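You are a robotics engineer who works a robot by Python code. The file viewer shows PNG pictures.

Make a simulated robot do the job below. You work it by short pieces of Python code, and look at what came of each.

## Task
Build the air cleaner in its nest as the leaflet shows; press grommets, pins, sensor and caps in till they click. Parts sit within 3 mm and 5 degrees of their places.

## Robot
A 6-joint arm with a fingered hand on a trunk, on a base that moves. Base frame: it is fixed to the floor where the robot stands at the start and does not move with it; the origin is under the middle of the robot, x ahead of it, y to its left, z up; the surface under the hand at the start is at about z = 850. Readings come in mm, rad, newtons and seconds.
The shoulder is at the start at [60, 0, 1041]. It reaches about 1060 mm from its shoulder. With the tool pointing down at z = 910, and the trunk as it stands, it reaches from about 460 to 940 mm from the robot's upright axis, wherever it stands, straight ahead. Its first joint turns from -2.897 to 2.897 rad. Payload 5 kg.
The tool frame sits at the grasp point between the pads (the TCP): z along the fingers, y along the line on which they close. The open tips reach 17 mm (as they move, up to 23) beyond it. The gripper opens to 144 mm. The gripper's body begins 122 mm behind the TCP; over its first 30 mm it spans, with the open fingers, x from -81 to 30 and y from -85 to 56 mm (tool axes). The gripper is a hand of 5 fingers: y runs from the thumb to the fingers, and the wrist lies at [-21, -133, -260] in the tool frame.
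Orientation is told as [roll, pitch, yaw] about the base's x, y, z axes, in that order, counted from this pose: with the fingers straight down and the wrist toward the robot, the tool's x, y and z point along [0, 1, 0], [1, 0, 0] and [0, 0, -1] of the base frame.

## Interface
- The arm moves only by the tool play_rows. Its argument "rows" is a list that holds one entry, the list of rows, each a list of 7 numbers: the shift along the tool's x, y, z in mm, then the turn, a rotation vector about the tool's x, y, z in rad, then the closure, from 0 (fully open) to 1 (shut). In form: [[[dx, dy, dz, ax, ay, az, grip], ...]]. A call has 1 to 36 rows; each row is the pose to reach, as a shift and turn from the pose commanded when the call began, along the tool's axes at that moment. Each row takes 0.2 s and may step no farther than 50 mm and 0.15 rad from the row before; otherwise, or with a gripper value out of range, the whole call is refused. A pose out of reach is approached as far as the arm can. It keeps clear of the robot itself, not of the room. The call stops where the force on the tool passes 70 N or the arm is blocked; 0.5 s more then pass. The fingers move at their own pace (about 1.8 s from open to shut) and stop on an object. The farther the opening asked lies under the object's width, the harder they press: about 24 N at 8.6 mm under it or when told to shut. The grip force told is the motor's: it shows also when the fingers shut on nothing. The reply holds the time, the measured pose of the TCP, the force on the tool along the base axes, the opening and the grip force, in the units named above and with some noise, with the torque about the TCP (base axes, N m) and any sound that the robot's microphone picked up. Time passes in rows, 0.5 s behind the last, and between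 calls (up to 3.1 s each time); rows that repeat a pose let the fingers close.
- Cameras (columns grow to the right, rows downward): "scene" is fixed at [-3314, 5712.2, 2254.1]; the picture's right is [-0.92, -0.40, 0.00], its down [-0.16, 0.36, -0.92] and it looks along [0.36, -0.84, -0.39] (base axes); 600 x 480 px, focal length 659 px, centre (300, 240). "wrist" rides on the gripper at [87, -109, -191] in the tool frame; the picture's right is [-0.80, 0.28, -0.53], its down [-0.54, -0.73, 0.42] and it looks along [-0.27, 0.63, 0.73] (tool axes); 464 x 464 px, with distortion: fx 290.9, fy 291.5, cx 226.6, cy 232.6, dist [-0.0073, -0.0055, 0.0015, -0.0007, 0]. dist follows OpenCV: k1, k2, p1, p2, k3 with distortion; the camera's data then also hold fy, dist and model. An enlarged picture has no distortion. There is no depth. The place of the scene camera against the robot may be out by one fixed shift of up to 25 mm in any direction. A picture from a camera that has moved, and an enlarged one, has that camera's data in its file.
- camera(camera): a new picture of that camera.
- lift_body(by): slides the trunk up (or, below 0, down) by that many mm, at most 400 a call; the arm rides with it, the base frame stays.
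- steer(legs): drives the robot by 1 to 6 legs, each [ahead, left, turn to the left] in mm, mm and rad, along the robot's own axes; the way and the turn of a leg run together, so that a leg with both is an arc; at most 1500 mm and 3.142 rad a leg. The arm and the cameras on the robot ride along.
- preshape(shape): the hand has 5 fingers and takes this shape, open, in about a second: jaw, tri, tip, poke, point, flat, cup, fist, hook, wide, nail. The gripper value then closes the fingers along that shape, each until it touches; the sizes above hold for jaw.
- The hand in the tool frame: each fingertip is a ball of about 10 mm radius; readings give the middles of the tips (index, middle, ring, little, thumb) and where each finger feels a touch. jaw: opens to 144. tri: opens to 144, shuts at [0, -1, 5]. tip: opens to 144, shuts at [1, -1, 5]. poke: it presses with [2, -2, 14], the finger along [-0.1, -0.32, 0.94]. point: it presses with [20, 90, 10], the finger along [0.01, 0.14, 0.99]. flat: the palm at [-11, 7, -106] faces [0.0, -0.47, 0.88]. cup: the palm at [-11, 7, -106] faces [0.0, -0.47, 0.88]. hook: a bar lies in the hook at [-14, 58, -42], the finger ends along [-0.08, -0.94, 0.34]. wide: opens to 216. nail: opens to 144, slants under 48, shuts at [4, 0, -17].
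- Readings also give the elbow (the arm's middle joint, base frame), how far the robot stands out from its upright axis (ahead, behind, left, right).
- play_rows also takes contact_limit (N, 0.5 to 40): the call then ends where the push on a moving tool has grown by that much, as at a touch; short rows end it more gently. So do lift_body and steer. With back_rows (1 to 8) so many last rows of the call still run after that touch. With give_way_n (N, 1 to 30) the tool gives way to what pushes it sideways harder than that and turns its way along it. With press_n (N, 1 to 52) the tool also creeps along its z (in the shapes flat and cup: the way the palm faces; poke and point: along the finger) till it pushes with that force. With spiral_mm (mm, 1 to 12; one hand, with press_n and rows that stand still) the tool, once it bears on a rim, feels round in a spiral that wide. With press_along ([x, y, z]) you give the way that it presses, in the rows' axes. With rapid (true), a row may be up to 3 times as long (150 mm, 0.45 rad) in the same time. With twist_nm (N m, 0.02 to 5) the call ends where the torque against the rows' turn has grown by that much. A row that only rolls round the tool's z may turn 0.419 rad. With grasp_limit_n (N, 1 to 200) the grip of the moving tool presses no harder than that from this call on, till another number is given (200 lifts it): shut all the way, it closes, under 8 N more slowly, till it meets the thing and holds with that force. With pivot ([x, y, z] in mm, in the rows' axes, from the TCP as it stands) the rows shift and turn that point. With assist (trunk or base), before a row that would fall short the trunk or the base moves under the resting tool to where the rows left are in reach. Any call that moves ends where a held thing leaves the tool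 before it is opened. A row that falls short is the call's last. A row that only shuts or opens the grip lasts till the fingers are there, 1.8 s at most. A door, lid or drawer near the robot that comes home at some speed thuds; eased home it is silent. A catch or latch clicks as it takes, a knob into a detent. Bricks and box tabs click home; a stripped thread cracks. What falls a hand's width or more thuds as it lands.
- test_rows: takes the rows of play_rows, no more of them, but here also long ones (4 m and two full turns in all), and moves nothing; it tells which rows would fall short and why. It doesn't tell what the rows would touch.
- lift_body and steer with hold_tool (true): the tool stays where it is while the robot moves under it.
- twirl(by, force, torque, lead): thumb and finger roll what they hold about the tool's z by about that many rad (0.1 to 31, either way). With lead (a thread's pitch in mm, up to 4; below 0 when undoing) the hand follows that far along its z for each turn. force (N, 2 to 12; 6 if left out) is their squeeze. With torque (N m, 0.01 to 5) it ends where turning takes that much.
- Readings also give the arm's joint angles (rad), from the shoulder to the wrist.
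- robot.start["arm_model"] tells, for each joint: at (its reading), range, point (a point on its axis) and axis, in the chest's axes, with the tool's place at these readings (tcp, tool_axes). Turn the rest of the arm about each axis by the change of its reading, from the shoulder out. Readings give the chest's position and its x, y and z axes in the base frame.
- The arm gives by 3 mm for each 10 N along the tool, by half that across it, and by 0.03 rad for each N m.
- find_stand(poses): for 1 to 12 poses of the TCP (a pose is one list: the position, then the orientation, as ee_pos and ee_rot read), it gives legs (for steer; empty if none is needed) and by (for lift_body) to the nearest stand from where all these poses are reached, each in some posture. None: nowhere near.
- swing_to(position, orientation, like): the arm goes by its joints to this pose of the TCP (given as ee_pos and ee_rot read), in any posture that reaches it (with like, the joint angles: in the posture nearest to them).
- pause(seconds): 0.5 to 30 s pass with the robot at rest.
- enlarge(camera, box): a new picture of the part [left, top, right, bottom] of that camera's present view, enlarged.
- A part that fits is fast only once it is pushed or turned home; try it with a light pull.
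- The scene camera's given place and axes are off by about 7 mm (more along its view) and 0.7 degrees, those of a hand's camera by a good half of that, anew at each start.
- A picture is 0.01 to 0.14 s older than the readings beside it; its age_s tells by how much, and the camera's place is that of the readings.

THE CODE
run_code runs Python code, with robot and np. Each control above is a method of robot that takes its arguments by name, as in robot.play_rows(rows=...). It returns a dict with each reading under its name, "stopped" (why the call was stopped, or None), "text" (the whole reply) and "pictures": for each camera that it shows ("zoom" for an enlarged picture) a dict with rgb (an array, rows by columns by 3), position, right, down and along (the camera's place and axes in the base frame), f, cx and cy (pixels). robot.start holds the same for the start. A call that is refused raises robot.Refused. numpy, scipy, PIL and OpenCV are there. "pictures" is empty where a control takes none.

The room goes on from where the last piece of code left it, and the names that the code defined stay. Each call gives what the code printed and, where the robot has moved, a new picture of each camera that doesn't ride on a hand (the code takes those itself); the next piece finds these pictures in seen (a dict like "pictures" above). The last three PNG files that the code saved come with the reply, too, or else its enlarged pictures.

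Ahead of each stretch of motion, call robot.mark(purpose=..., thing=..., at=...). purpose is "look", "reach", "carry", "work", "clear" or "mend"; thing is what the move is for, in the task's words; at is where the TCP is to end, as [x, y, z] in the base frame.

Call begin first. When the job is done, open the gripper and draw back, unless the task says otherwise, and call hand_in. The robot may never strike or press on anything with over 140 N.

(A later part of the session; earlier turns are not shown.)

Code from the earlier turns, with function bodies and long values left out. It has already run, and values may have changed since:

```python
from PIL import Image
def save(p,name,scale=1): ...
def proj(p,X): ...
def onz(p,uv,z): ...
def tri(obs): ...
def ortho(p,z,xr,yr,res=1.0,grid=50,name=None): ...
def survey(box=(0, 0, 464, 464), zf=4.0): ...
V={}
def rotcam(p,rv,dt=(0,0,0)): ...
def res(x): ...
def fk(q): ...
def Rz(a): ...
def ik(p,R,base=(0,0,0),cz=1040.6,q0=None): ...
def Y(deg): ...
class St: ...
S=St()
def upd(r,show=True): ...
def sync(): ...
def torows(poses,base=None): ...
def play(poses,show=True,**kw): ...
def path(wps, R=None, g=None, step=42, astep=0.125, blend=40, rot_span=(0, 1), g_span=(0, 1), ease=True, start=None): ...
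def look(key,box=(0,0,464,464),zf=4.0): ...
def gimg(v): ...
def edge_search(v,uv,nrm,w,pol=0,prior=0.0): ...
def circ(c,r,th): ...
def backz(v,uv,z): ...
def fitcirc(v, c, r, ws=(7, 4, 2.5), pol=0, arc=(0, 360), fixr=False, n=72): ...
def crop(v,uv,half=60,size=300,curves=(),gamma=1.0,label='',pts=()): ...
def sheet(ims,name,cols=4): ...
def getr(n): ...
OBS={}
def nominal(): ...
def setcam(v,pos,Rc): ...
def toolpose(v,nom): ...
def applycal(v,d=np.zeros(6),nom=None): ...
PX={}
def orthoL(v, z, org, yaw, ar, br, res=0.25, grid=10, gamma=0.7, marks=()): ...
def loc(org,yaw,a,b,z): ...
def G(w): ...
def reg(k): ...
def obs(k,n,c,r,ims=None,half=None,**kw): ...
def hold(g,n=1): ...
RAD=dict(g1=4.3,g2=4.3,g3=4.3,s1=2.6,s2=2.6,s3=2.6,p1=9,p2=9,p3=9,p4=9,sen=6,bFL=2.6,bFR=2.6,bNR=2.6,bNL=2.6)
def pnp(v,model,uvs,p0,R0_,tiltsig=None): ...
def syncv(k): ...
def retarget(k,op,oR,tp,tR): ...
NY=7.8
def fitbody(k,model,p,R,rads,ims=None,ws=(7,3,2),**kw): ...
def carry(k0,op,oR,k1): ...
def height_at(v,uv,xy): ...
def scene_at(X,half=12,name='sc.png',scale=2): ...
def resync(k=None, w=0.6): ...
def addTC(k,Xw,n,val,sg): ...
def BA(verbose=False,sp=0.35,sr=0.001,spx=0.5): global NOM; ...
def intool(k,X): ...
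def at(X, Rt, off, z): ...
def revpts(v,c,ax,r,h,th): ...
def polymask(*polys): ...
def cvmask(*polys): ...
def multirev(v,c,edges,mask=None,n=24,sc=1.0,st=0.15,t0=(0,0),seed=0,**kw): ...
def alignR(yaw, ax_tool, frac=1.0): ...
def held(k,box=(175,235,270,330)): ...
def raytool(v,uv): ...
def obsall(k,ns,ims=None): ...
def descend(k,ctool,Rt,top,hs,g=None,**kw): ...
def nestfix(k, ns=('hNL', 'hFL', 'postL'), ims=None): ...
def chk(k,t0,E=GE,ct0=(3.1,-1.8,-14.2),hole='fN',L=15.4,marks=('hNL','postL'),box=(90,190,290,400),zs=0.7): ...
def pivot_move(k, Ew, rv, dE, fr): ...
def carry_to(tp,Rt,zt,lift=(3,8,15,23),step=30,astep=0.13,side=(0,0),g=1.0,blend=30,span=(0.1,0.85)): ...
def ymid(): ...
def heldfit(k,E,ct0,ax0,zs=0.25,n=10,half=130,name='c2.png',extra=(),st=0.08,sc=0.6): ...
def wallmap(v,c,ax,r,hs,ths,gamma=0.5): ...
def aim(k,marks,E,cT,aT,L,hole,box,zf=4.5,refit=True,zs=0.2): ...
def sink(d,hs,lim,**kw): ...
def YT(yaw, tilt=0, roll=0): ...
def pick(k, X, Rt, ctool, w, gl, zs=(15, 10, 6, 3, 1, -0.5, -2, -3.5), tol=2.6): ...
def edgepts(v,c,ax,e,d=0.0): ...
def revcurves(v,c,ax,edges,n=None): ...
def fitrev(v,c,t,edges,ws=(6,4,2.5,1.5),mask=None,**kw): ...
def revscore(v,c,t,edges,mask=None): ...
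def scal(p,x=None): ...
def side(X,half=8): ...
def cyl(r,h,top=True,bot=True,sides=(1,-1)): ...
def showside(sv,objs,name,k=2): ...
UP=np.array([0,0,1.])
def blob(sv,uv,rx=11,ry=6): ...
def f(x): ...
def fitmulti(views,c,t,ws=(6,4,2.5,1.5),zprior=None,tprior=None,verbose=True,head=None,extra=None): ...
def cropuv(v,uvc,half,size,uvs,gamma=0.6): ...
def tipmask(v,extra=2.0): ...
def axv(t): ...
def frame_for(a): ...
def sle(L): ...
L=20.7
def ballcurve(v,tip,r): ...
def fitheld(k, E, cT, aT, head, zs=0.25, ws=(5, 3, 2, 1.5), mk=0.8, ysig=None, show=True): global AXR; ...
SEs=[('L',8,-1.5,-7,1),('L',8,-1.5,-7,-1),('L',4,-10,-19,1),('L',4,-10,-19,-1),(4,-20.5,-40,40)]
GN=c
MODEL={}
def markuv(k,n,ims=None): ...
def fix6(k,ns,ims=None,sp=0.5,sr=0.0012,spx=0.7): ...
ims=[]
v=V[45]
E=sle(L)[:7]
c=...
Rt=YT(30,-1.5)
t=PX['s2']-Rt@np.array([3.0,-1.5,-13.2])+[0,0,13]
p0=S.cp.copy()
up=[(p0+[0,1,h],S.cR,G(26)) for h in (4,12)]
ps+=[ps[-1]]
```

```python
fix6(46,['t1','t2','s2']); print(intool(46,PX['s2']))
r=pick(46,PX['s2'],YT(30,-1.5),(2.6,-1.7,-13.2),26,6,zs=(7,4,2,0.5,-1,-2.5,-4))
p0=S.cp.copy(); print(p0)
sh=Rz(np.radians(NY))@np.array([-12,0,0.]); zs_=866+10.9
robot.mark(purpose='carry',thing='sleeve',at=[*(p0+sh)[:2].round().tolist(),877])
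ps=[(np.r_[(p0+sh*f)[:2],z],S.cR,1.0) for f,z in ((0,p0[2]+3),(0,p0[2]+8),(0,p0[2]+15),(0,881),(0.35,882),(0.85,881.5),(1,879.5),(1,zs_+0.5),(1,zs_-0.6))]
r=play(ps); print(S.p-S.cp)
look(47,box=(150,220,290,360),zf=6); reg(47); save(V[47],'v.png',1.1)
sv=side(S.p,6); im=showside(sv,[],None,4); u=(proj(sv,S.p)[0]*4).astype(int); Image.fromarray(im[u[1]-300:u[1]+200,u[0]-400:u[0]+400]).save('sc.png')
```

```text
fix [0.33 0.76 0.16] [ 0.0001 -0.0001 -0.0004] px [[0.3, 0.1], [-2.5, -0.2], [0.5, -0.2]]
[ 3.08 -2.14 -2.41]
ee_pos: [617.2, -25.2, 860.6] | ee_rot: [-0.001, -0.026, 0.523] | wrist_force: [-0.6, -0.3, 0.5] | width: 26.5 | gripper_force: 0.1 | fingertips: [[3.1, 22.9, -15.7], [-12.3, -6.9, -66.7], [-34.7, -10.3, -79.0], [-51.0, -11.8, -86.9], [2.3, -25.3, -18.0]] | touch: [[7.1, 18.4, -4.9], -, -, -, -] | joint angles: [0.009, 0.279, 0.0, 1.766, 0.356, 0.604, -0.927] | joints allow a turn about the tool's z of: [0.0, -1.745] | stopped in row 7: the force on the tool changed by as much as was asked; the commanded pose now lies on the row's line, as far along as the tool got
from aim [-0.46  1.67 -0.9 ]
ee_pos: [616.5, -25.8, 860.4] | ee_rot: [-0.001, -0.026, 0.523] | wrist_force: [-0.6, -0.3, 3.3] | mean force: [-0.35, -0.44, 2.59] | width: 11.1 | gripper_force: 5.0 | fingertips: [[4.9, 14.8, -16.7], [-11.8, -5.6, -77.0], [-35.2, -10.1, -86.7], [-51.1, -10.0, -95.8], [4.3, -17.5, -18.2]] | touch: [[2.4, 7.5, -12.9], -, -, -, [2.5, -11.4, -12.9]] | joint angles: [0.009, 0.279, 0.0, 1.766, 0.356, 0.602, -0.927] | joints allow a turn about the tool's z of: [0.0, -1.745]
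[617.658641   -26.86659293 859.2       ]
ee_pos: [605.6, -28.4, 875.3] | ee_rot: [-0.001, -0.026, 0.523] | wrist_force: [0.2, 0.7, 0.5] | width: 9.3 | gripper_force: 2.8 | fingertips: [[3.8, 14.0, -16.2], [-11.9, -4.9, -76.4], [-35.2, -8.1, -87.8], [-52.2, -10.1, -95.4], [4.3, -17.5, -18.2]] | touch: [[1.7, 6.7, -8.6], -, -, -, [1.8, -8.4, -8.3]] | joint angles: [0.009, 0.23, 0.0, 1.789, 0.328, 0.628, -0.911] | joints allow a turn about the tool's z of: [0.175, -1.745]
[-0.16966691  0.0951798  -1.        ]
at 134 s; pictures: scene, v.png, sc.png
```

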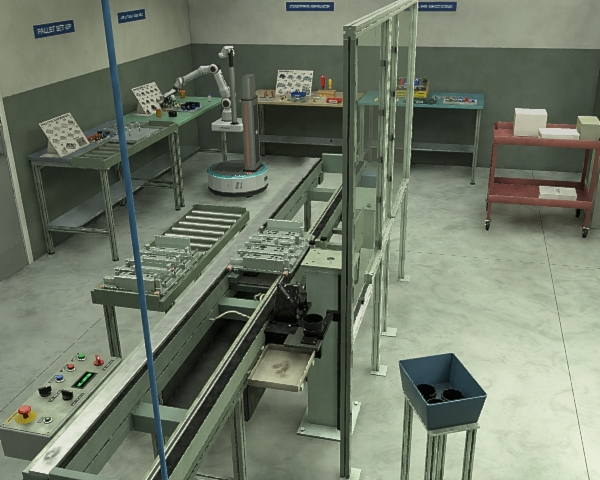

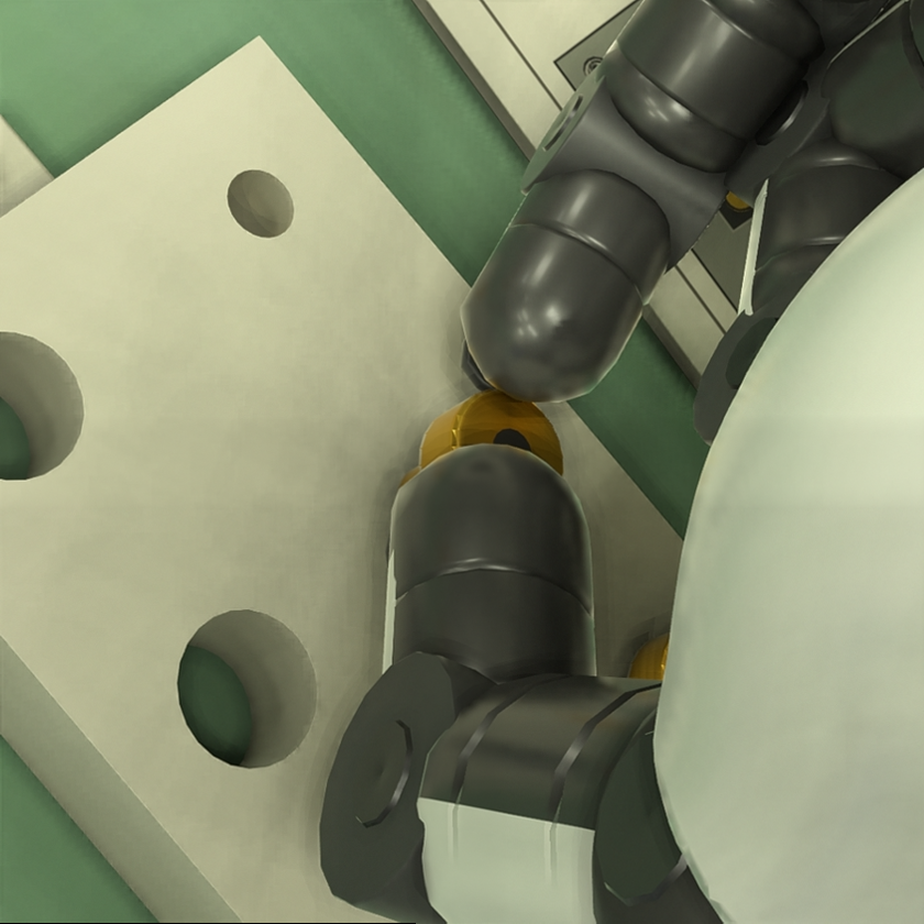

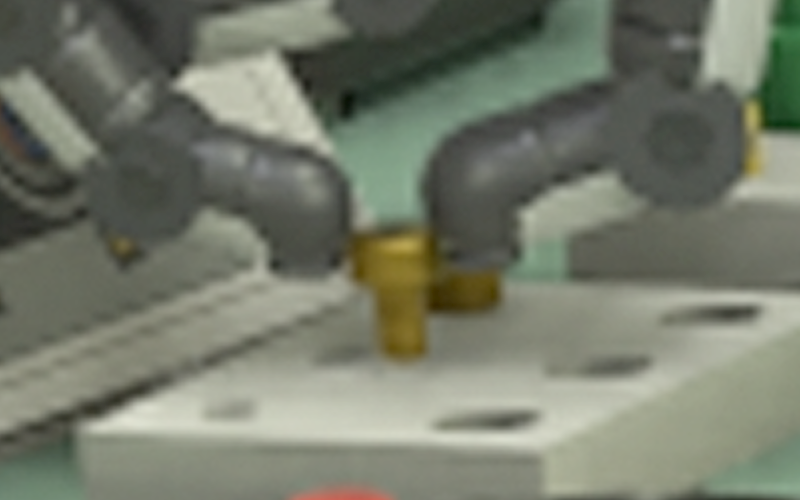

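```python
v=V[47]; PX['u1']=np.r_[PX['s1'][:2],866.0]; RAD['u1']=4.6
c,r_=obs(46,'tmp',PX['u1'],4.6,ws=(8,4,2)); OBS.pop((46,'tmp')); PX['u1']=c; RAD['u1']=r_; print(c,r_)
c,r_=obs(46,'tmp',PX['t2'],8.75,ws=(8,4,2)); OBS.pop((46,'tmp')); print(c-PX['t2']); PX['t2']=c
fix6(47,['u1','t2'])
p,Rt=v['tool']; c0=onz(v,(511/1.1,446/1.1),886.7)
sv=side(S.p,6)
c,t=fitmulti([(v,sle(L),tipmask(v,0.8),1,1),(sv,SEs,None,0.7,0.5)],c0,[0,0],ws=(6,4,2.5,1.5),head=(8.05,8))
print('end z',(c-L*axv(t))[2],intool(47,c))
sheet([cropuv(v,proj(v,c)[0],130,500,fitmulti.used[0]),cropuv(sv,proj(sv,c)[0]+[0,12],35,500,fitmulti.used[1])],'c.png',2)
```

```text
[608.86899044  16.10942165 866.        ] 4.7682288133301345
[ 0.36753171 -0.30080169  0.        ]
fix [-0.41  0.25 -0.1 ] [ 0.     -0.      0.0001] px [[-0.2, -0.2], [-0.0, 0.2]]
fit [604.59 -27.32 886.3 ] tilt deg [-1.3  0. ]
   res [-0.3, -0.1, 0.7, -0.1, 0.2, None, 0.4, None, None, -0.4, None, None] med 0.26 66
   res [0.3, 0.3, 0.1, 0.0, 0.1] med 0.1 79
end z 865.6068082511761 [  0.73  -0.44 -10.21]
at 134 s; pictures: c.png
```

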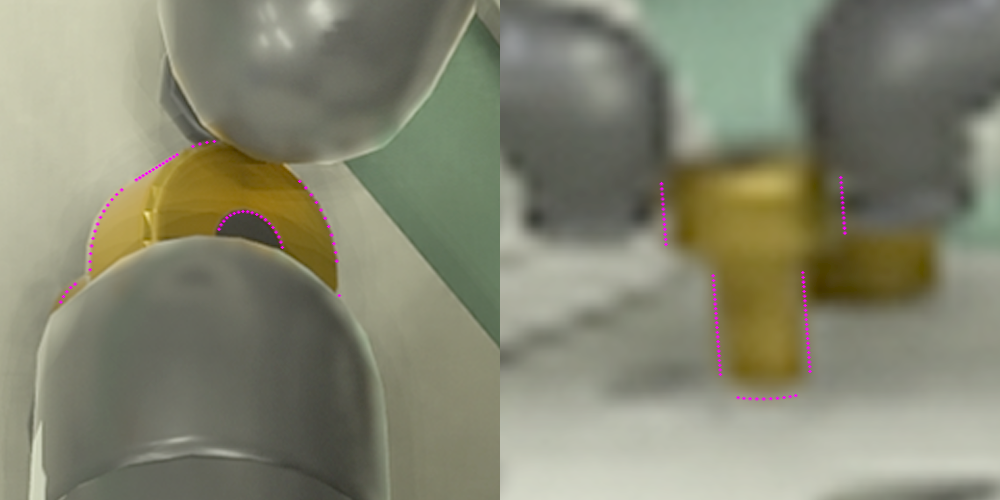

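```python
syncv(47); top=np.array([604.7,-27.3,886.7]); Rt=YT(30,-1.5)
robot.mark(purpose='reach',thing='sleeve',at=(top-Rt@np.array([4.0,-1.8,-20.0])).round().tolist())
p0=S.cp.copy()
r=play([(p0-[0,0,0.9],S.cR,1.0),(p0-[0,0,0.9],S.cR,G(23)),(p0-[0,0,0.9],S.cR,G(23))])
look(48,box=(150,220,290,360),zf=6); reg(48); save(V[48],'v.png',1.1)
sv=side(S.p,6); im=showside(sv,[],None,4); u=(proj(sv,S.p)[0]*4).astype(int); Image.fromarray(im[u[1]-300:u[1]+200,u[0]-400:u[0]+400]).save('sc.png')
```

```text
ee_pos: [605.5, -28.0, 874.5] | ee_rot: [-0.001, -0.026, 0.523] | wrist_force: [0.1, 0.6, 0.2] | mean force: [0.29, 0.09, 0.22] | width: 23.5 | gripper_force: 0.0 | fingertips: [[3.8, 22.9, -16.2], [-12.2, -5.7, -69.3], [-34.6, -9.9, -79.6], [-51.9, -10.2, -88.0], [2.6, -22.6, -18.1]] | joint angles: [0.009, 0.232, 0.0, 1.791, 0.332, 0.625, -0.913] | joints allow a turn about the tool's z of: [0.175, -1.745]
at 136 s; pictures: scene, v.png, sc.png
```

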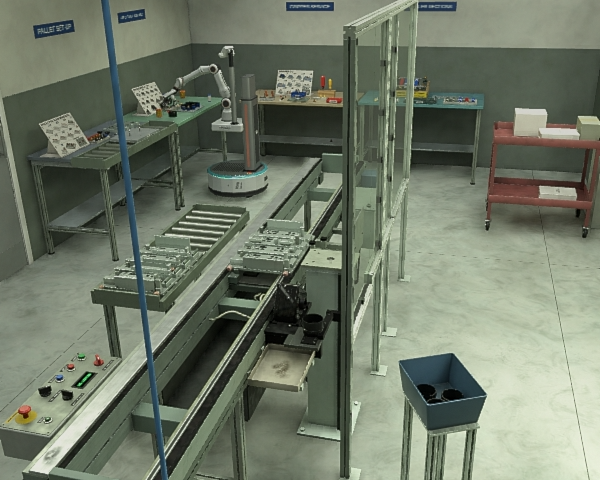

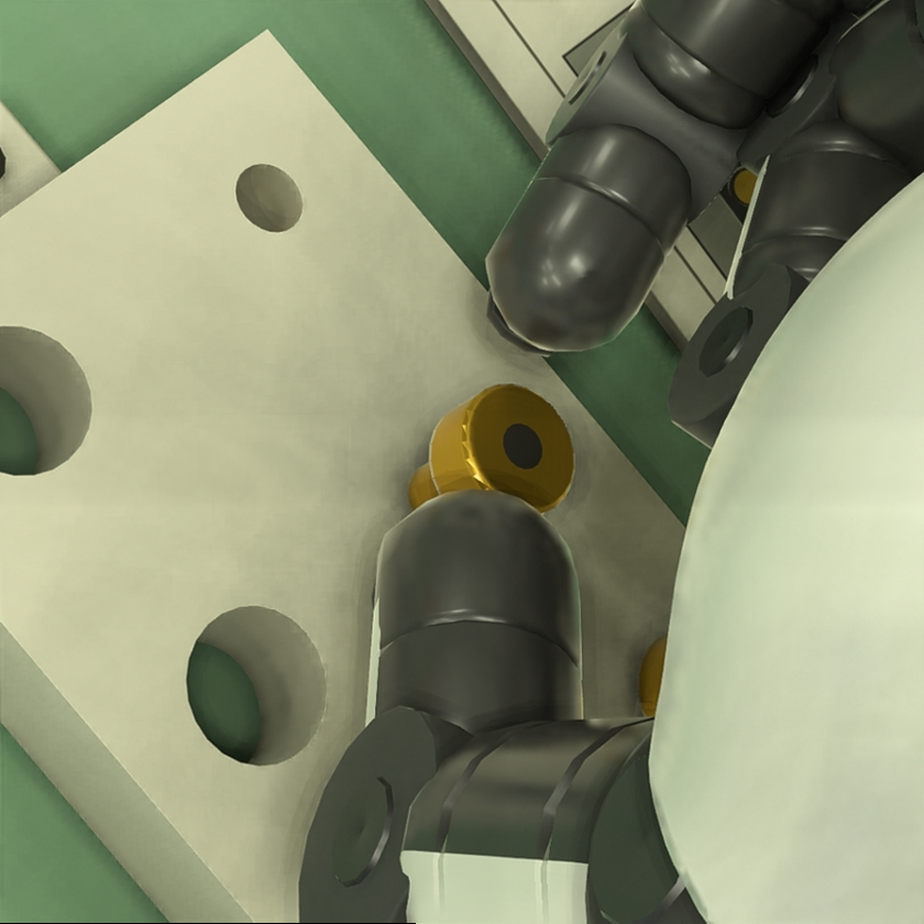

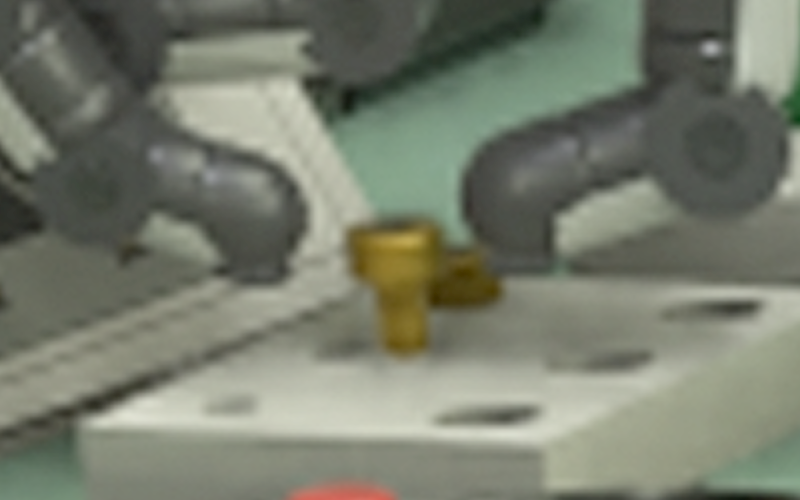

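```python
v=V[48]; fix6(48,['u1','t2'])
c,t=fitmulti([(v,sle(L),tipmask(v,0.8),1,1)],onz(v,(522/1.1,446/1.1),886.8),[0,0],ws=(6,4,2.5,1.5),head=(8.05,8),zprior=(886.8,0.1),tprior=(0,0.003)); print(intool(48,c))
syncv(48); tp=c-Rt@np.array([3.9,-1.4,-20.3]); p0=S.cp.copy()
r=play([(np.r_[tp[:2],p0[2]-1],Rt,G(23)),(np.r_[tp[:2],(p0[2]+tp[2])/2],Rt,G(23)),(tp,Rt,G(23)),(tp,Rt,G(23)),(tp,Rt,1.0),(tp,Rt,1.0)],grasp_limit_n=5)
look(49,box=(150,220,290,360),zf=6); reg(49); save(V[49],'v.png',1.1); fix6(49,['u1','t2'])
v=V[49]; c,t=fitmulti([(v,sle(L),tipmask(v,0.8),1,1)],c,[0,0],ws=(8,6,4,2.5,1.5),head=(8.05,8),zprior=(886.8,0.1)); p,Rt_=v['tool']; cT,aT=Rt_.T@(c-p),Rt_.T@axv(t); print(cT,aT)
Image.fromarray(cropuv(v,proj(v,c)[0],130,500,fitmulti.used[0])).save('c.png')
```

```text
fix [-0.38  0.44 -0.39] [-0.0001  0.0001  0.0001] px [[-0.3, 0.2], [0.0, -0.2]]
fit [604.32 -27.28 886.79] tilt deg [-0.  0.]
   res [-0.3, -0.3, 0.9, 0.0, 0.4, None, 0.7, None, -0.3, 0.1, None, -0.9] med 0.37 126
[  0.53  -0.27 -12.09]
ee_pos: [608.7, -30.2, 866.6] | ee_rot: [-0.001, -0.026, 0.523] | wrist_force: [0.6, -1.2, -0.2] | mean force: [0.17, -0.06, 0.19] | width: 12.4 | gripper_force: 4.9 | fingertips: [[3.6, 14.9, -16.6], [-11.5, -5.0, -76.8], [-35.0, -10.0, -86.9], [-51.9, -9.3, -95.9], [3.6, -17.8, -18.1]] | touch: [[4.9, 7.1, -17.6], -, -, -, [5.5, -9.0, -17.4]] | joint angles: [0.014, 0.248, 0.0, 1.794, 0.354, 0.609, -0.932] | joints allow a turn about the tool's z of: [0.175, -1.745]
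fix [-0.32 -0.07 -0.19] [-0.0001  0.      0.0002] px [[-0.2, 0.0], [0.1, 0.1]]
fit [604.8  -27.15 886.81] tilt deg [ 0.9 -2. ]
   res [0.7, -0.2, -0.6, None, -0.2, None, 0.1, None, -0.4, 0.3, None, -0.1] med 0.49 61
[  4.01450123  -0.70333309 -20.73315337] [-0.03934848  0.02284074 -0.99896446]
at 139 s; pictures: scene, v.png, c.png
```

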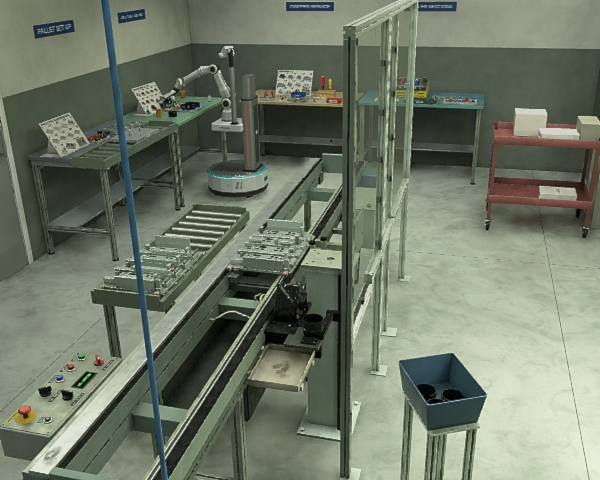

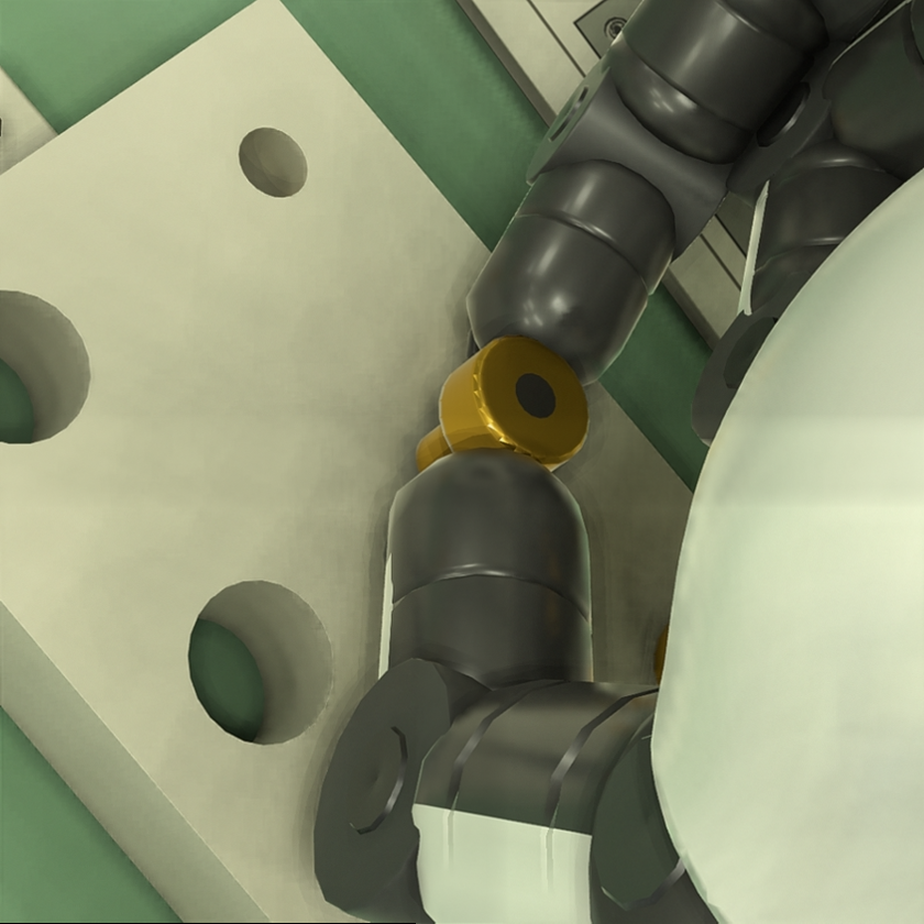

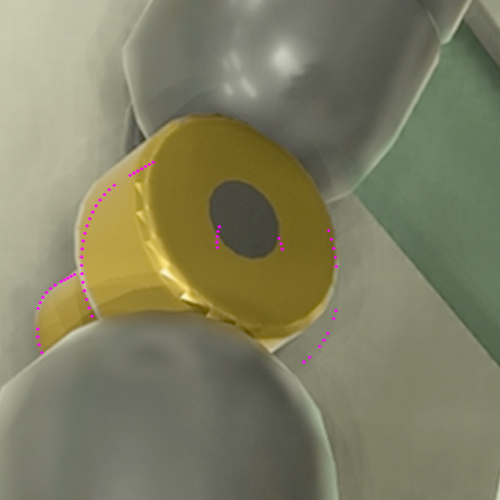

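```python
DEEP=True
def tipmask(v,extra=2.0):
    p,Rt=v['tool']; T=np.array(v['tips']); out=[]
    fs=((T[0],np.array([0,30,-8]),9.3),(T[4],np.array([-1,-33,-8]),10.8))
    for t,d,r in (fs[1:] if DEEP else fs):
        for s in np.linspace(-0.03,1,14):
            X=p+Rt@(t+s*d); out.append((proj(v,X)[0],(r+extra*0.5)*v['f']/np.linalg.norm(X-v['position'])))
    return lambda uv: np.any([np.linalg.norm(uv-c,axis=1)<r for c,r in out],0)
SLE=[(2.68,0.05,0,360),(7.1,0,150,210),(8.05,-1,95,135),(8.05,-1,225,265),(8.05,-7.8,-80,80),('L',8.05,-1.5,-7,1),('L',8.05,-1.5,-7,-1),('L',4,-10,-19,1),('L',4,-10,-19,-1),(4,-19.7,-85,85)]
SLE=[(2.68,0.05,0,360),(8.05,-1,95,265),(8.05,-7.8,-80,80),('L',8.05,-1.5,-7,1),('L',8.05,-1.5,-7,-1),('L',4,-10,-19,1),('L',4,-10,-19,-1),(4,-19.7,-85,85)]
for k,uv in ((48,(522,446)),(49,(535,395))):
    v=V[k]; c0=onz(v,np.array(uv)/1.1,886.8); t0=(c0[:2]-[604.35,-27.3])/20.7
    c,t=fitmulti([(v,SLE,tipmask(v,0.8),1,1)],c0,t0,ws=(5,4,2.5,1.5),head=(8.05,8),zprior=(886.8,0.1)); p,Rt_=v['tool']; cT,aT=Rt_.T@(c-p),Rt_.T@axv(t); print(cT,aT,c-L*axv(t))
Image.fromarray(cropuv(v,proj(v,c)[0],130,500,fitmulti.used[0])).save('c.png')
```

```text
fit [604.23 -27.24 886.8 ] tilt deg [-0.3  0.1]
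   res [-0.2, -0.0, 0.2, None, 0.7, None, -0.4, -0.1] med 0.29 134
[  0.61945932  -0.33219774 -12.1008074 ] [ 0.003499    0.02330709 -0.99972223] [604.31877378 -27.28201076 866.10027197]
fit [605.8  -25.34 886.8 ] tilt deg [2.8 3.5]
   res [-0.2, 0.0, 0.4, -0.5, 0.2, None, -0.0, 0.0] med 0.24 140
[  5.08285158   1.06276555 -20.68277249] [ 0.02832369  0.09845711 -0.99473814] [604.79274288 -26.61597272 866.16385471]
at 139 s; pictures: c.png
```

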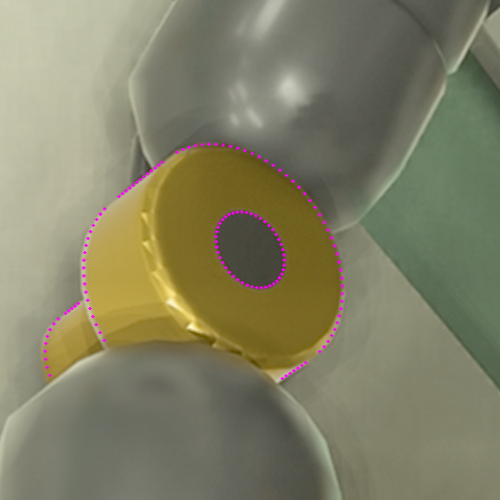

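```python
sv48=sv; sv=side(S.p+[0,0,8],6)
def sidecrop(sv,X,objs=(),k=8,hw=40,hh=35):
    im=showside(sv,objs,None,k); u=(proj(sv,X)[0]*k).astype(int); return im[u[1]-hh*k:u[1]+hh*k,u[0]-hw*k:u[0]+hw*k]
X=np.array([604.3,-27.3,878])
SEs=[(8,-0.3,140,220),('L',8,-1.5,-7,1),('L',8,-1.5,-7,-1),('L',4,-10,-19,1),('L',4,-10,-19,-1),(3.6,-20.5,-40,40)]
sheet([sidecrop(sv48,X,[(np.array([604.3,-27.3,886.8]),UP,SEs)]),sidecrop(sv,X,[(c,axv(t),SEs)])],'sc.png',2)
```

```text
at 139 s; pictures: sc.png
```

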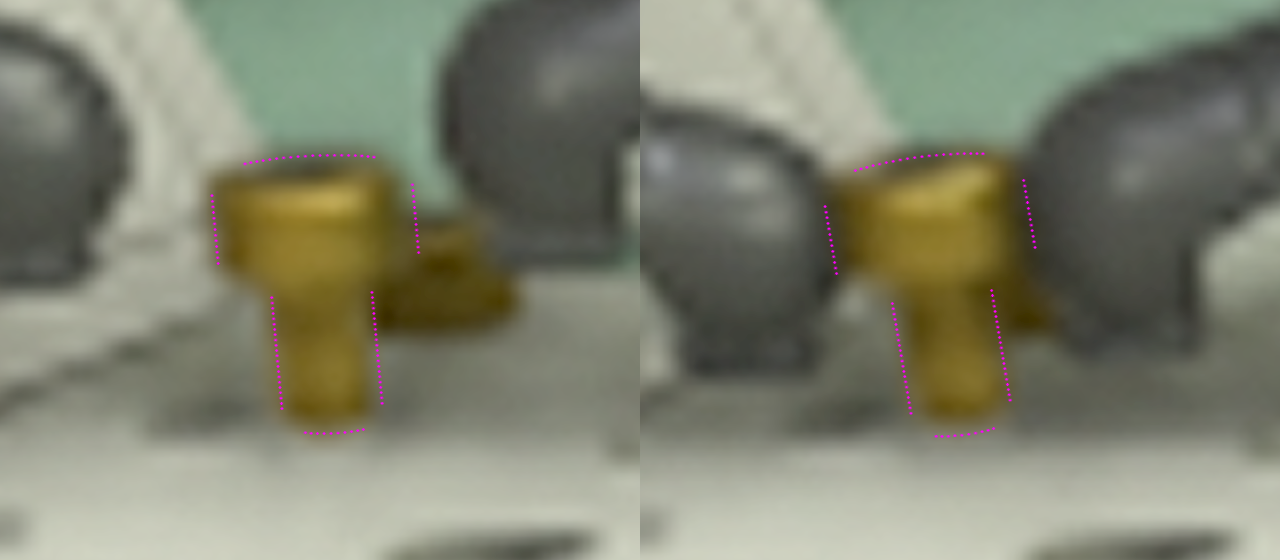

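```python
syncv(49); eT=cT-L*aT
Rt=alignR(NY-14,[aT[0],0.035,-1]); tp=PX['GF']+[0,0,9]-Rt@eT; print(tp)
robot.mark(purpose='carry',thing='sleeve',at=(tp-[0,0,13]).round().tolist())
r=carry_to(tp,Rt,932,lift=(4,12),step=28,astep=0.11,blend=22)
look(50,box=(120,220,290,400),zf=5); reg(50); save(V[50],'v.png',1.1)
```

```text
[437.64123357 -41.71751038 909.36014402]
ee_pos: [436.3, -42.9, 909.7] | ee_rot: [0.033, -0.036, -0.103] | wrist_force: [0.4, 0.6, -1.0] | width: 11.2 | gripper_force: 4.3 | fingertips: [[5.5, 15.1, -16.1], [-11.7, -3.9, -80.9], [-36.3, -7.8, -90.8], [-52.6, -9.1, -98.0], [3.6, -17.8, -18.1]] | touch: [[6.3, 7.6, -17.5], -, -, -, [4.7, -8.9, -16.2]] | joint angles: [-0.246, -0.307, 0.0, 2.283, -0.675, 0.684, 0.648] | joints allow a turn about the tool's z of: [3.491, -0.175]
14 rows; off [-1.3 -1.2  0.3]
at 142 s; pictures: scene, v.png
```

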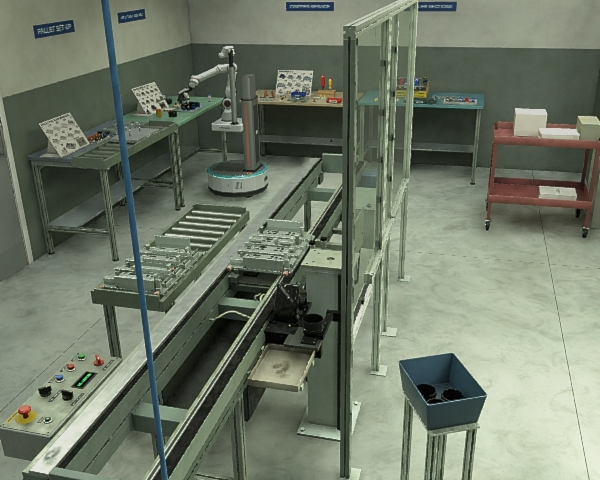

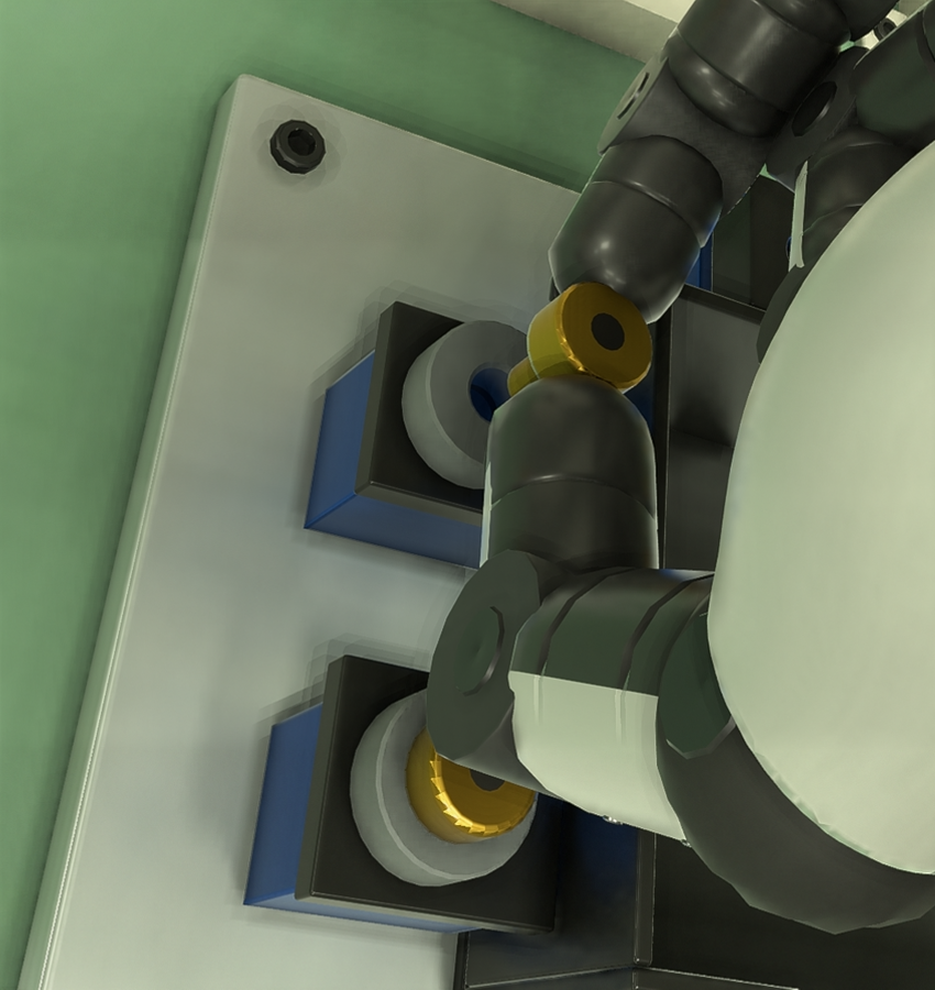

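```python
ims=[]; MODEL['GN']=[(11.45,0,-80,80),(12.0,-0.6,-80,80),(12.0,-8.3,-80,80)]; MODEL['GF']=[(4.37,-0.6,-120,60),(11.45,0,-80,60),(12.0,-0.6,-80,60),(12.0,-8.3,-80,60)]
fix6(50,['GF','GN','bFL'],ims); sheet(ims,'c.png',3)
cT,aT=fitheld(50,SLE,cT,aT,(8.05,8)); eT=cT-L*aT
p,Rt=V[50]['tool']; print('end-hole',(p+Rt@eT-PX['GF']).round(2))
Rt=alignR(NY-14,[aT[0],0.035,-1])
r=descend(50,eT,Rt,PX['GF'],(6,3.5,2.2,2.2))
look(51,box=(120,220,290,400),zf=5); reg(51); fix6(51,['GF','GN','bFL'])
cT,aT=fitheld(51,SLE,cT,aT,(8.05,8)); eT=cT-L*aT
p,Rt=V[51]['tool']; d=p+Rt@eT-PX['GF']; print('end-hole',d.round(2))
```

```text
fix [0.11 0.16 0.23] [ 0.0001 -0.0003 -0.0001] px [[-0.3, -0.1], [0.1, 0.3], [0.3, -0.3]]
fit [436.49 -38.39 930.27] tilt deg [ 0.4 -0.4]
   res [-0.2, -0.3, 0.3, -0.5, -0.2, None, -0.0, -0.3] med 0.25 140
in tool [  5.31   0.67 -20.4 ] [ 0.021  0.106 -0.994] world tilt [ 4. -1.]
end-hole [-2.1  -0.86  9.08]
ee_pos: [439.6, -43.0, 903.4] | ee_rot: [0.02, -0.031, -0.112] | wrist_force: [0.2, -0.8, 0.0] | width: 11.2 | gripper_force: 4.8 | fingertips: [[5.5, 15.1, -16.1], [-11.7, -3.9, -80.9], [-36.3, -7.8, -90.8], [-52.6, -9.1, -98.0], [3.6, -17.8, -18.1]] | touch: [[6.0, 7.0, -16.7], -, -, -, [4.4, -8.5, -16.7]] | joint angles: [-0.255, -0.283, 0.0, 2.278, -0.71, 0.688, 0.688] | joints allow a turn about the tool's z of: [3.491, -0.175]
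from seat [ 1.47 -0.85  2.73]
fix [-0.23  0.34 -0.46] [-0.0001  0.     -0.    ] px [[-0.3, 0.2], [0.0, -0.1], [0.1, 0.1]]
fit [439.45 -37.05 923.75] tilt deg [ 0.5 -0.4]
   res [-0.2, -0.3, -0.8, -0.5, -0.0, None, 0.0, -0.5] med 0.27 140
in tool [  5.37   0.61 -20.47] [ 0.016  0.116 -0.993] world tilt [ 4.8 -0.8]
end-hole [0.55 0.39 2.58]
at 143 s; pictures: scene, c.png, c2.png
```

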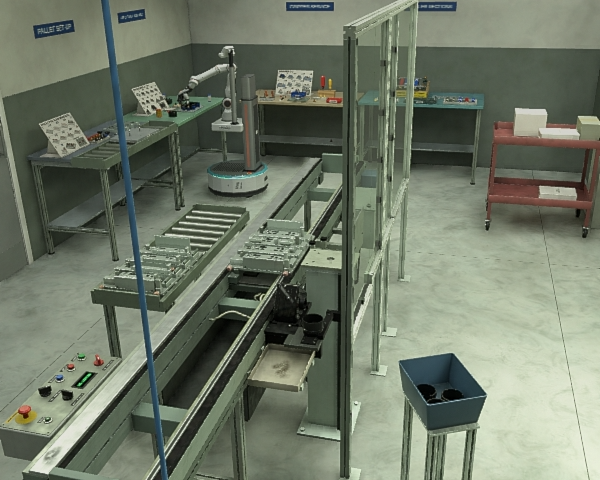

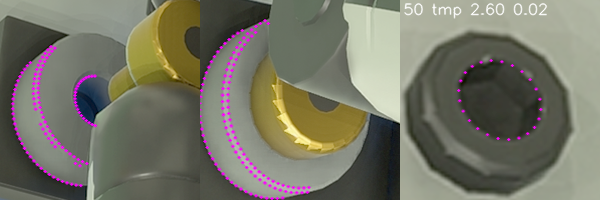

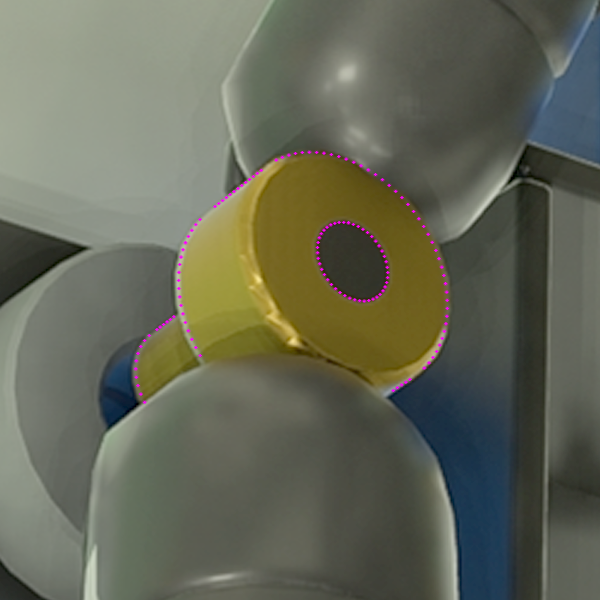

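```python
r=sink(d+[0.1,0,0],(0.3,1.8,3.3,4.8,6.2,7.5,8.7),3.0)
look(52,box=(120,220,290,400),zf=5); reg(52); fix6(52,['GF','GN','bFL'])
c2,a2=fitheld(52,SLE[:5],cT,aT,(8.05,8)); p,Rt=V[52]['tool']; print('end-hole',(p+Rt@(c2-L*a2)-PX['GF']).round(2))
```

```text
ee_pos: [439.9, -42.8, 896.0] | ee_rot: [0.022, -0.029, -0.113] | wrist_force: [1.0, 0.8, 1.2] | width: 11.2 | gripper_force: 5.0 | fingertips: [[5.5, 15.1, -16.1], [-11.7, -3.9, -80.9], [-36.3, -7.8, -90.8], [-52.6, -9.1, -98.0], [3.5, -18.0, -17.7]] | touch: [[6.1, 6.1, -16.7], -, -, -, [5.3, -9.4, -17.2]] | joint angles: [-0.255, -0.276, 0.0, 2.29, -0.717, 0.667, 0.709] | joints allow a turn about the tool's z of: [3.491, -0.175]
sank [ 2.43 -0.26 -6.87]
fix [-0.43  0.62 -0.36] [-0.     -0.0002 -0.0001] px [[-0.3, -0.1], [-0.1, 0.2], [0.1, -0.1]]
fit [439.31 -37.14 916.45] tilt deg [-1.   2.8]
   res [-0.2, -0.1, -1.0, -0.1, -0.0] med 0.25 127
in tool [  5.62   0.62 -20.48] [ 0.062  0.094 -0.994] world tilt [3.9 1.9]
end-hole [ 0.74 -0.69 -4.73]
at 145 s; pictures: scene, c2.png
```

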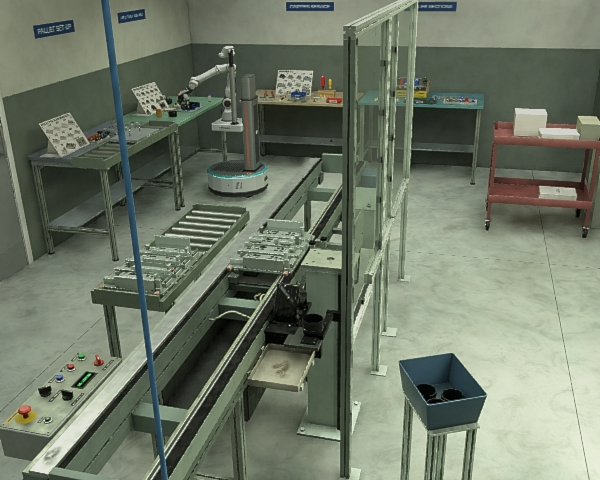

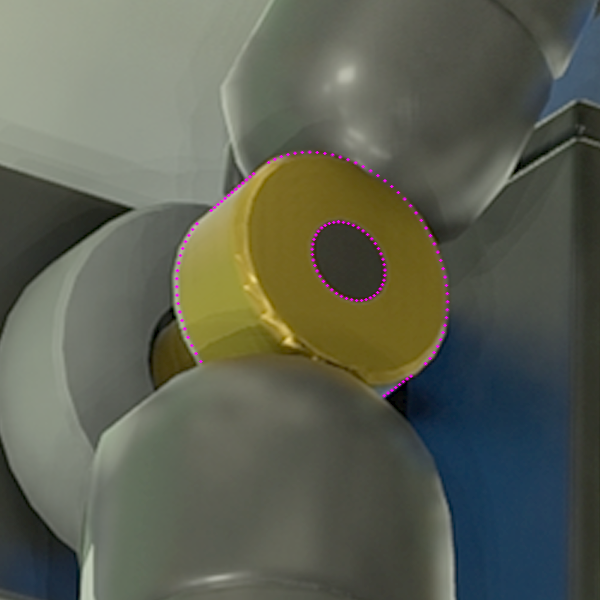

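```python
robot.mark(purpose='clear',thing='brass sleeve',at=[438,-42.5,895.5])
r=play([(S.cp+[0,0,0.5],S.cR,G(19))]*3)
v=held(53); save(v,'a.png',1.5)
```

```text
ee_pos: [439.8, -42.9, 895.5] | ee_rot: [0.02, -0.028, -0.113] | wrist_force: [0.0, -1.4, 1.8] | mean force: [0.61, -0.03, 1.83] | width: 17.4 | gripper_force: 0.0 | fingertips: [[3.3, 18.3, -15.1], [-11.7, -3.9, -80.9], [-36.3, -7.8, -90.8], [-52.6, -9.1, -98.0], [3.3, -23.3, -18.4]] | touch: [-, -, -, -, [-1.0, -52.9, -14.3]] | joint angles: [-0.255, -0.276, 0.0, 2.29, -0.716, 0.668, 0.707] | joints allow a turn about the tool's z of: [3.491, -0.175]
at 146 s; pictures: scene, a.png
```

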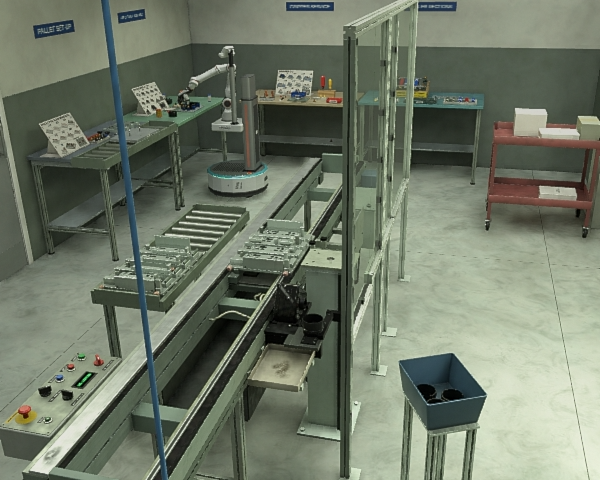

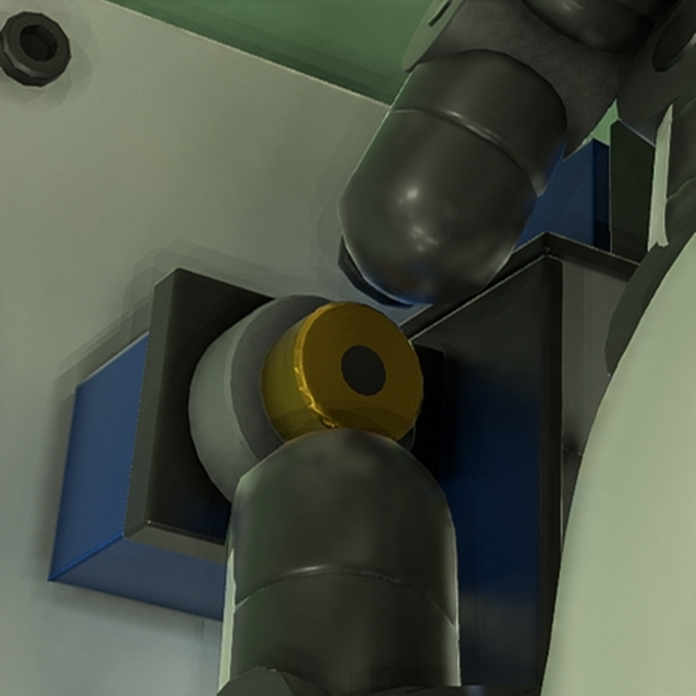

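```python
DEEP=False
v=V[53]
for z0 in (908.6,912,916):
    c,t=fitmulti([(v,[(2.68,0.05,0,360),(7.1,0,120,240),(8.05,-1,95,135),(8.05,-1,225,265),(8.05,-7.8,-80,80)],tipmask(v,1),1,1)],[*PX['GF'][:2],z0],[0,0],ws=(8,5,3,2),tprior=(0,0.01),extra=lambda y:(y[:2]-PX['GF'][:2])/0.4)
    if z0==908.6: Image.fromarray(cropuv(v,proj(v,c)[0],130,600,fitmulti.used[0])).save('c2.png')
```

```text
fit [437.28 -37.39 909.79] tilt deg [-0.2  0.4]
   res [-0.2, -0.9, 0.4, 0.3, 0.3] med 0.49 116
fit [437.28 -37.4  909.79] tilt deg [-0.2  0.4]
   res [-0.2, -0.9, 0.4, 0.3, 0.3] med 0.49 116
fit [437.04 -37.32 916.92] tilt deg [-0.1  0.1]
   res [-0.5, -0.4, -0.5, -0.8, 0.1] med 0.63 75
at 146 s; pictures: c2.png
```

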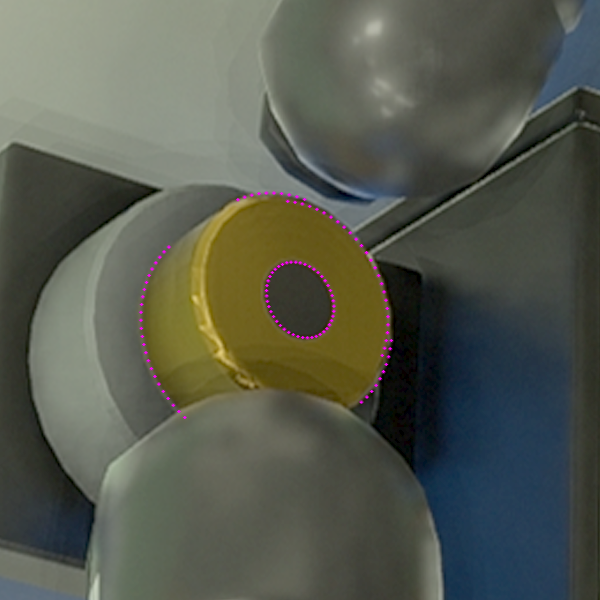

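```python
ims=[]
MODEL['GFs']=[(11.45, 0, -70, 70), (12.0, -0.6, -70, 70), (12.0, -8.3, -70, 70)]; PX['GFs']=PX['GF'].copy()
fix6(53,['GFs','bFL'],ims)
c,t=fitmulti([(v,[(2.68,0.05,0,360),(7.1,0,120,240),(8.05,-1,95,135),(8.05,-1,225,265),(8.05,-7.8,-80,80)],tipmask(v,1),1,1)],[*PX['GF'][:2],908.6],[0,0],ws=(8,5,3,2),tprior=(0,0.01),extra=lambda y:(y[:2]-PX['GF'][:2])/0.2)
sheet(ims,'a.png',2)
print(V[53]['tool'][0], S.cp)
```

```text
fix [-0.12  0.53 -0.46] [-0.0002  0.0004  0.0002] px [[-0.0, -0.5], [-0.3, 0.7]]
fit [437.32 -37.01 909.04] tilt deg [-0.2  0.4]
   res [-0.2, -1.0, 0.4, 0.2, 0.2] med 0.28 116
[438.93046368 -42.49712235 895.20309334] [437.47278467 -42.53671717 894.66981465]
at 146 s; pictures: a.png
```

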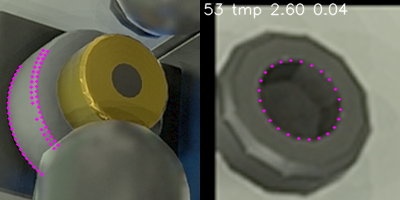

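```python
robot.mark(purpose='reach',thing='brass sleeve',at=[620,-68,874])
resync(53,0.5)
Rt=YT(30,-1.5); PX['s3'][2]=874.3
t=PX['s3']-Rt@np.array([2.6,-1.7,-13.2])
p0=S.cp.copy(); up=[(p0+[0,0,2],S.cR,G(24)),(p0+[0,0,8],S.cR,G(26)),(p0+[0,0,20],S.cR,G(26))]
ps=up+path([np.r_[p0[:2],935],np.r_[t[:2],925],t+[0,0,13]],R=Rt,g=G(26),step=36,blend=35,rot_span=(0.1,0.85),start=up[-1]); ps+=[ps[-1]]
print(len(ps),robot.test_rows(rows=[torows(ps)])['text'])
r=play(ps); print((S.p-S.cp).round(1))
v=look(54,box=(116,180,348,412)); reg(54); save(v,'a.png')
```

```text
13 every row is in reach
fingertips at the last pose, as now bent (base frame): [[637.0, -56.0, 891.0], [624.0, -82.0, 956.0], [633.0, -105.0, 966.0], [639.0, -119.0, 973.0], [602.0, -78.0, 892.0]]
ee_pos: [623.8, -67.1, 875.6] | ee_rot: [-0.007, -0.032, 0.523] | wrist_force: [-0.6, 0.4, -0.3] | width: 26.5 | gripper_force: 0.0 | fingertips: [[2.6, 23.4, -16.2], [-13.1, -5.7, -67.9], [-34.8, -9.6, -79.2], [-51.8, -11.9, -88.3], [3.7, -25.5, -17.9]] | joint angles: [0.089, 0.272, 0.0, 1.74, 0.379, 0.672, -1.04] | joints allow a turn about the tool's z of: [0.175, -1.571]
[0.4 1.4 1.5]
at 150 s; pictures: scene, a.png
```

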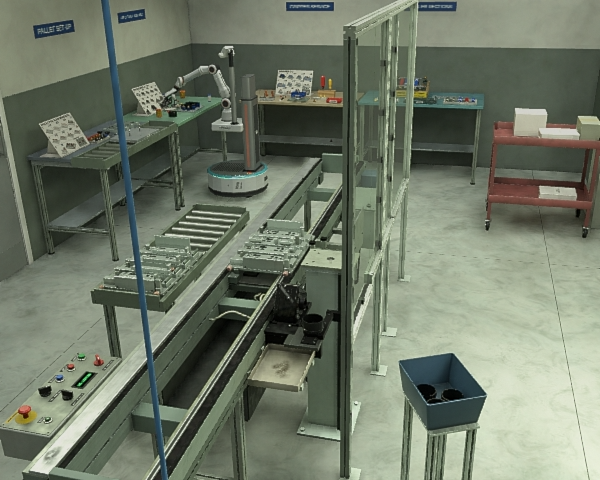

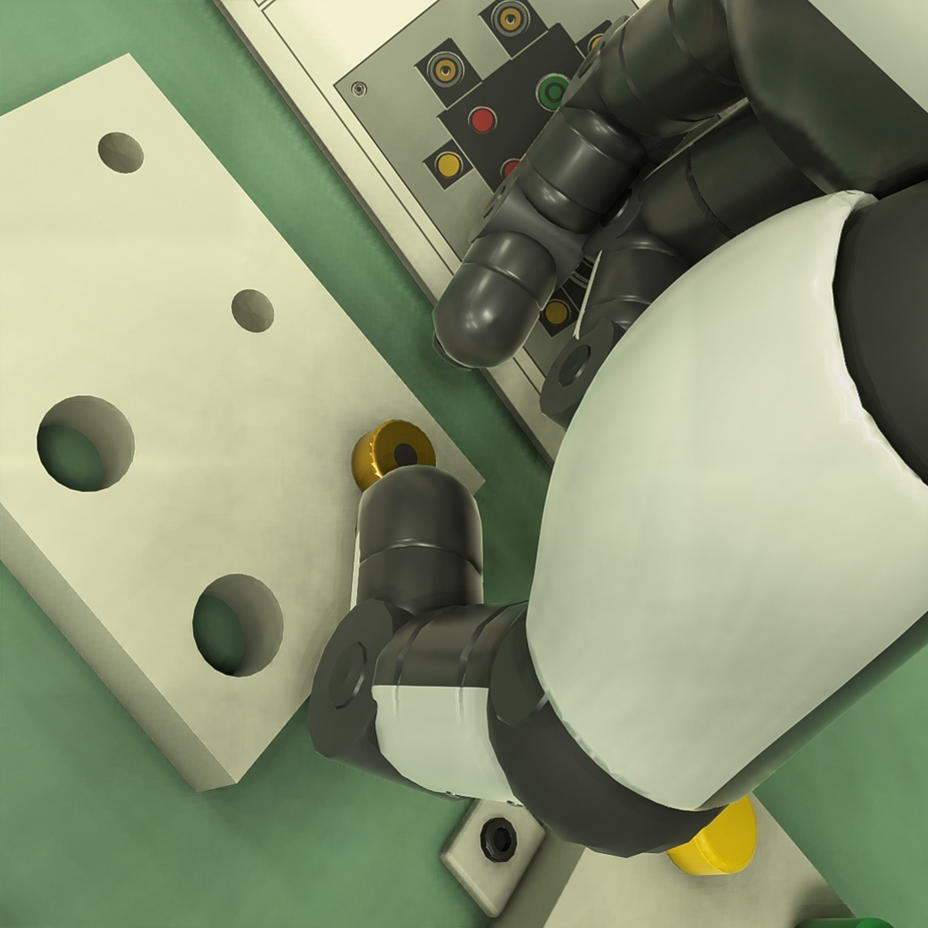

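```python
ims=[]
fix6(54,['t2','t3','u1'],ims)
v=V[54]
c,t=fitmulti([(v,[(2.68,0.05,0,360),(7.1,0,120,240),(8.05,-1,95,135),(8.05,-1,225,265),(8.05,-7.8,-80,80)],tipmask(v,1),1,1)],PX['s3'],[0,0],ws=(8,5,3,2),tprior=(0,0.01),zprior=(874.3,0.2))
ims.append(cropuv(v,proj(v,c)[0],70,200,fitmulti.used[0])); sheet(ims,'a.png')
print(PX['s3'],V[54]['tool'][0],intool(54,c))
```

```text
fix [ 0.39 -0.51 -0.52] [-0.     -0.0001 -0.0004] px [[0.7, 0.3], [-4.4, -0.4], [0.3, 0.4]]
fit [620.5  -67.27 874.32] tilt deg [-0.2  0.1]
   res [-0.0, -0.5, None, 0.5, 0.0] med 0.25 96
[620.34674839 -67.30240518 874.3       ] [625.1041902  -68.05627828 874.59025996] [ 2.99 -3.6   0.14]
at 150 s; pictures: a.png
```

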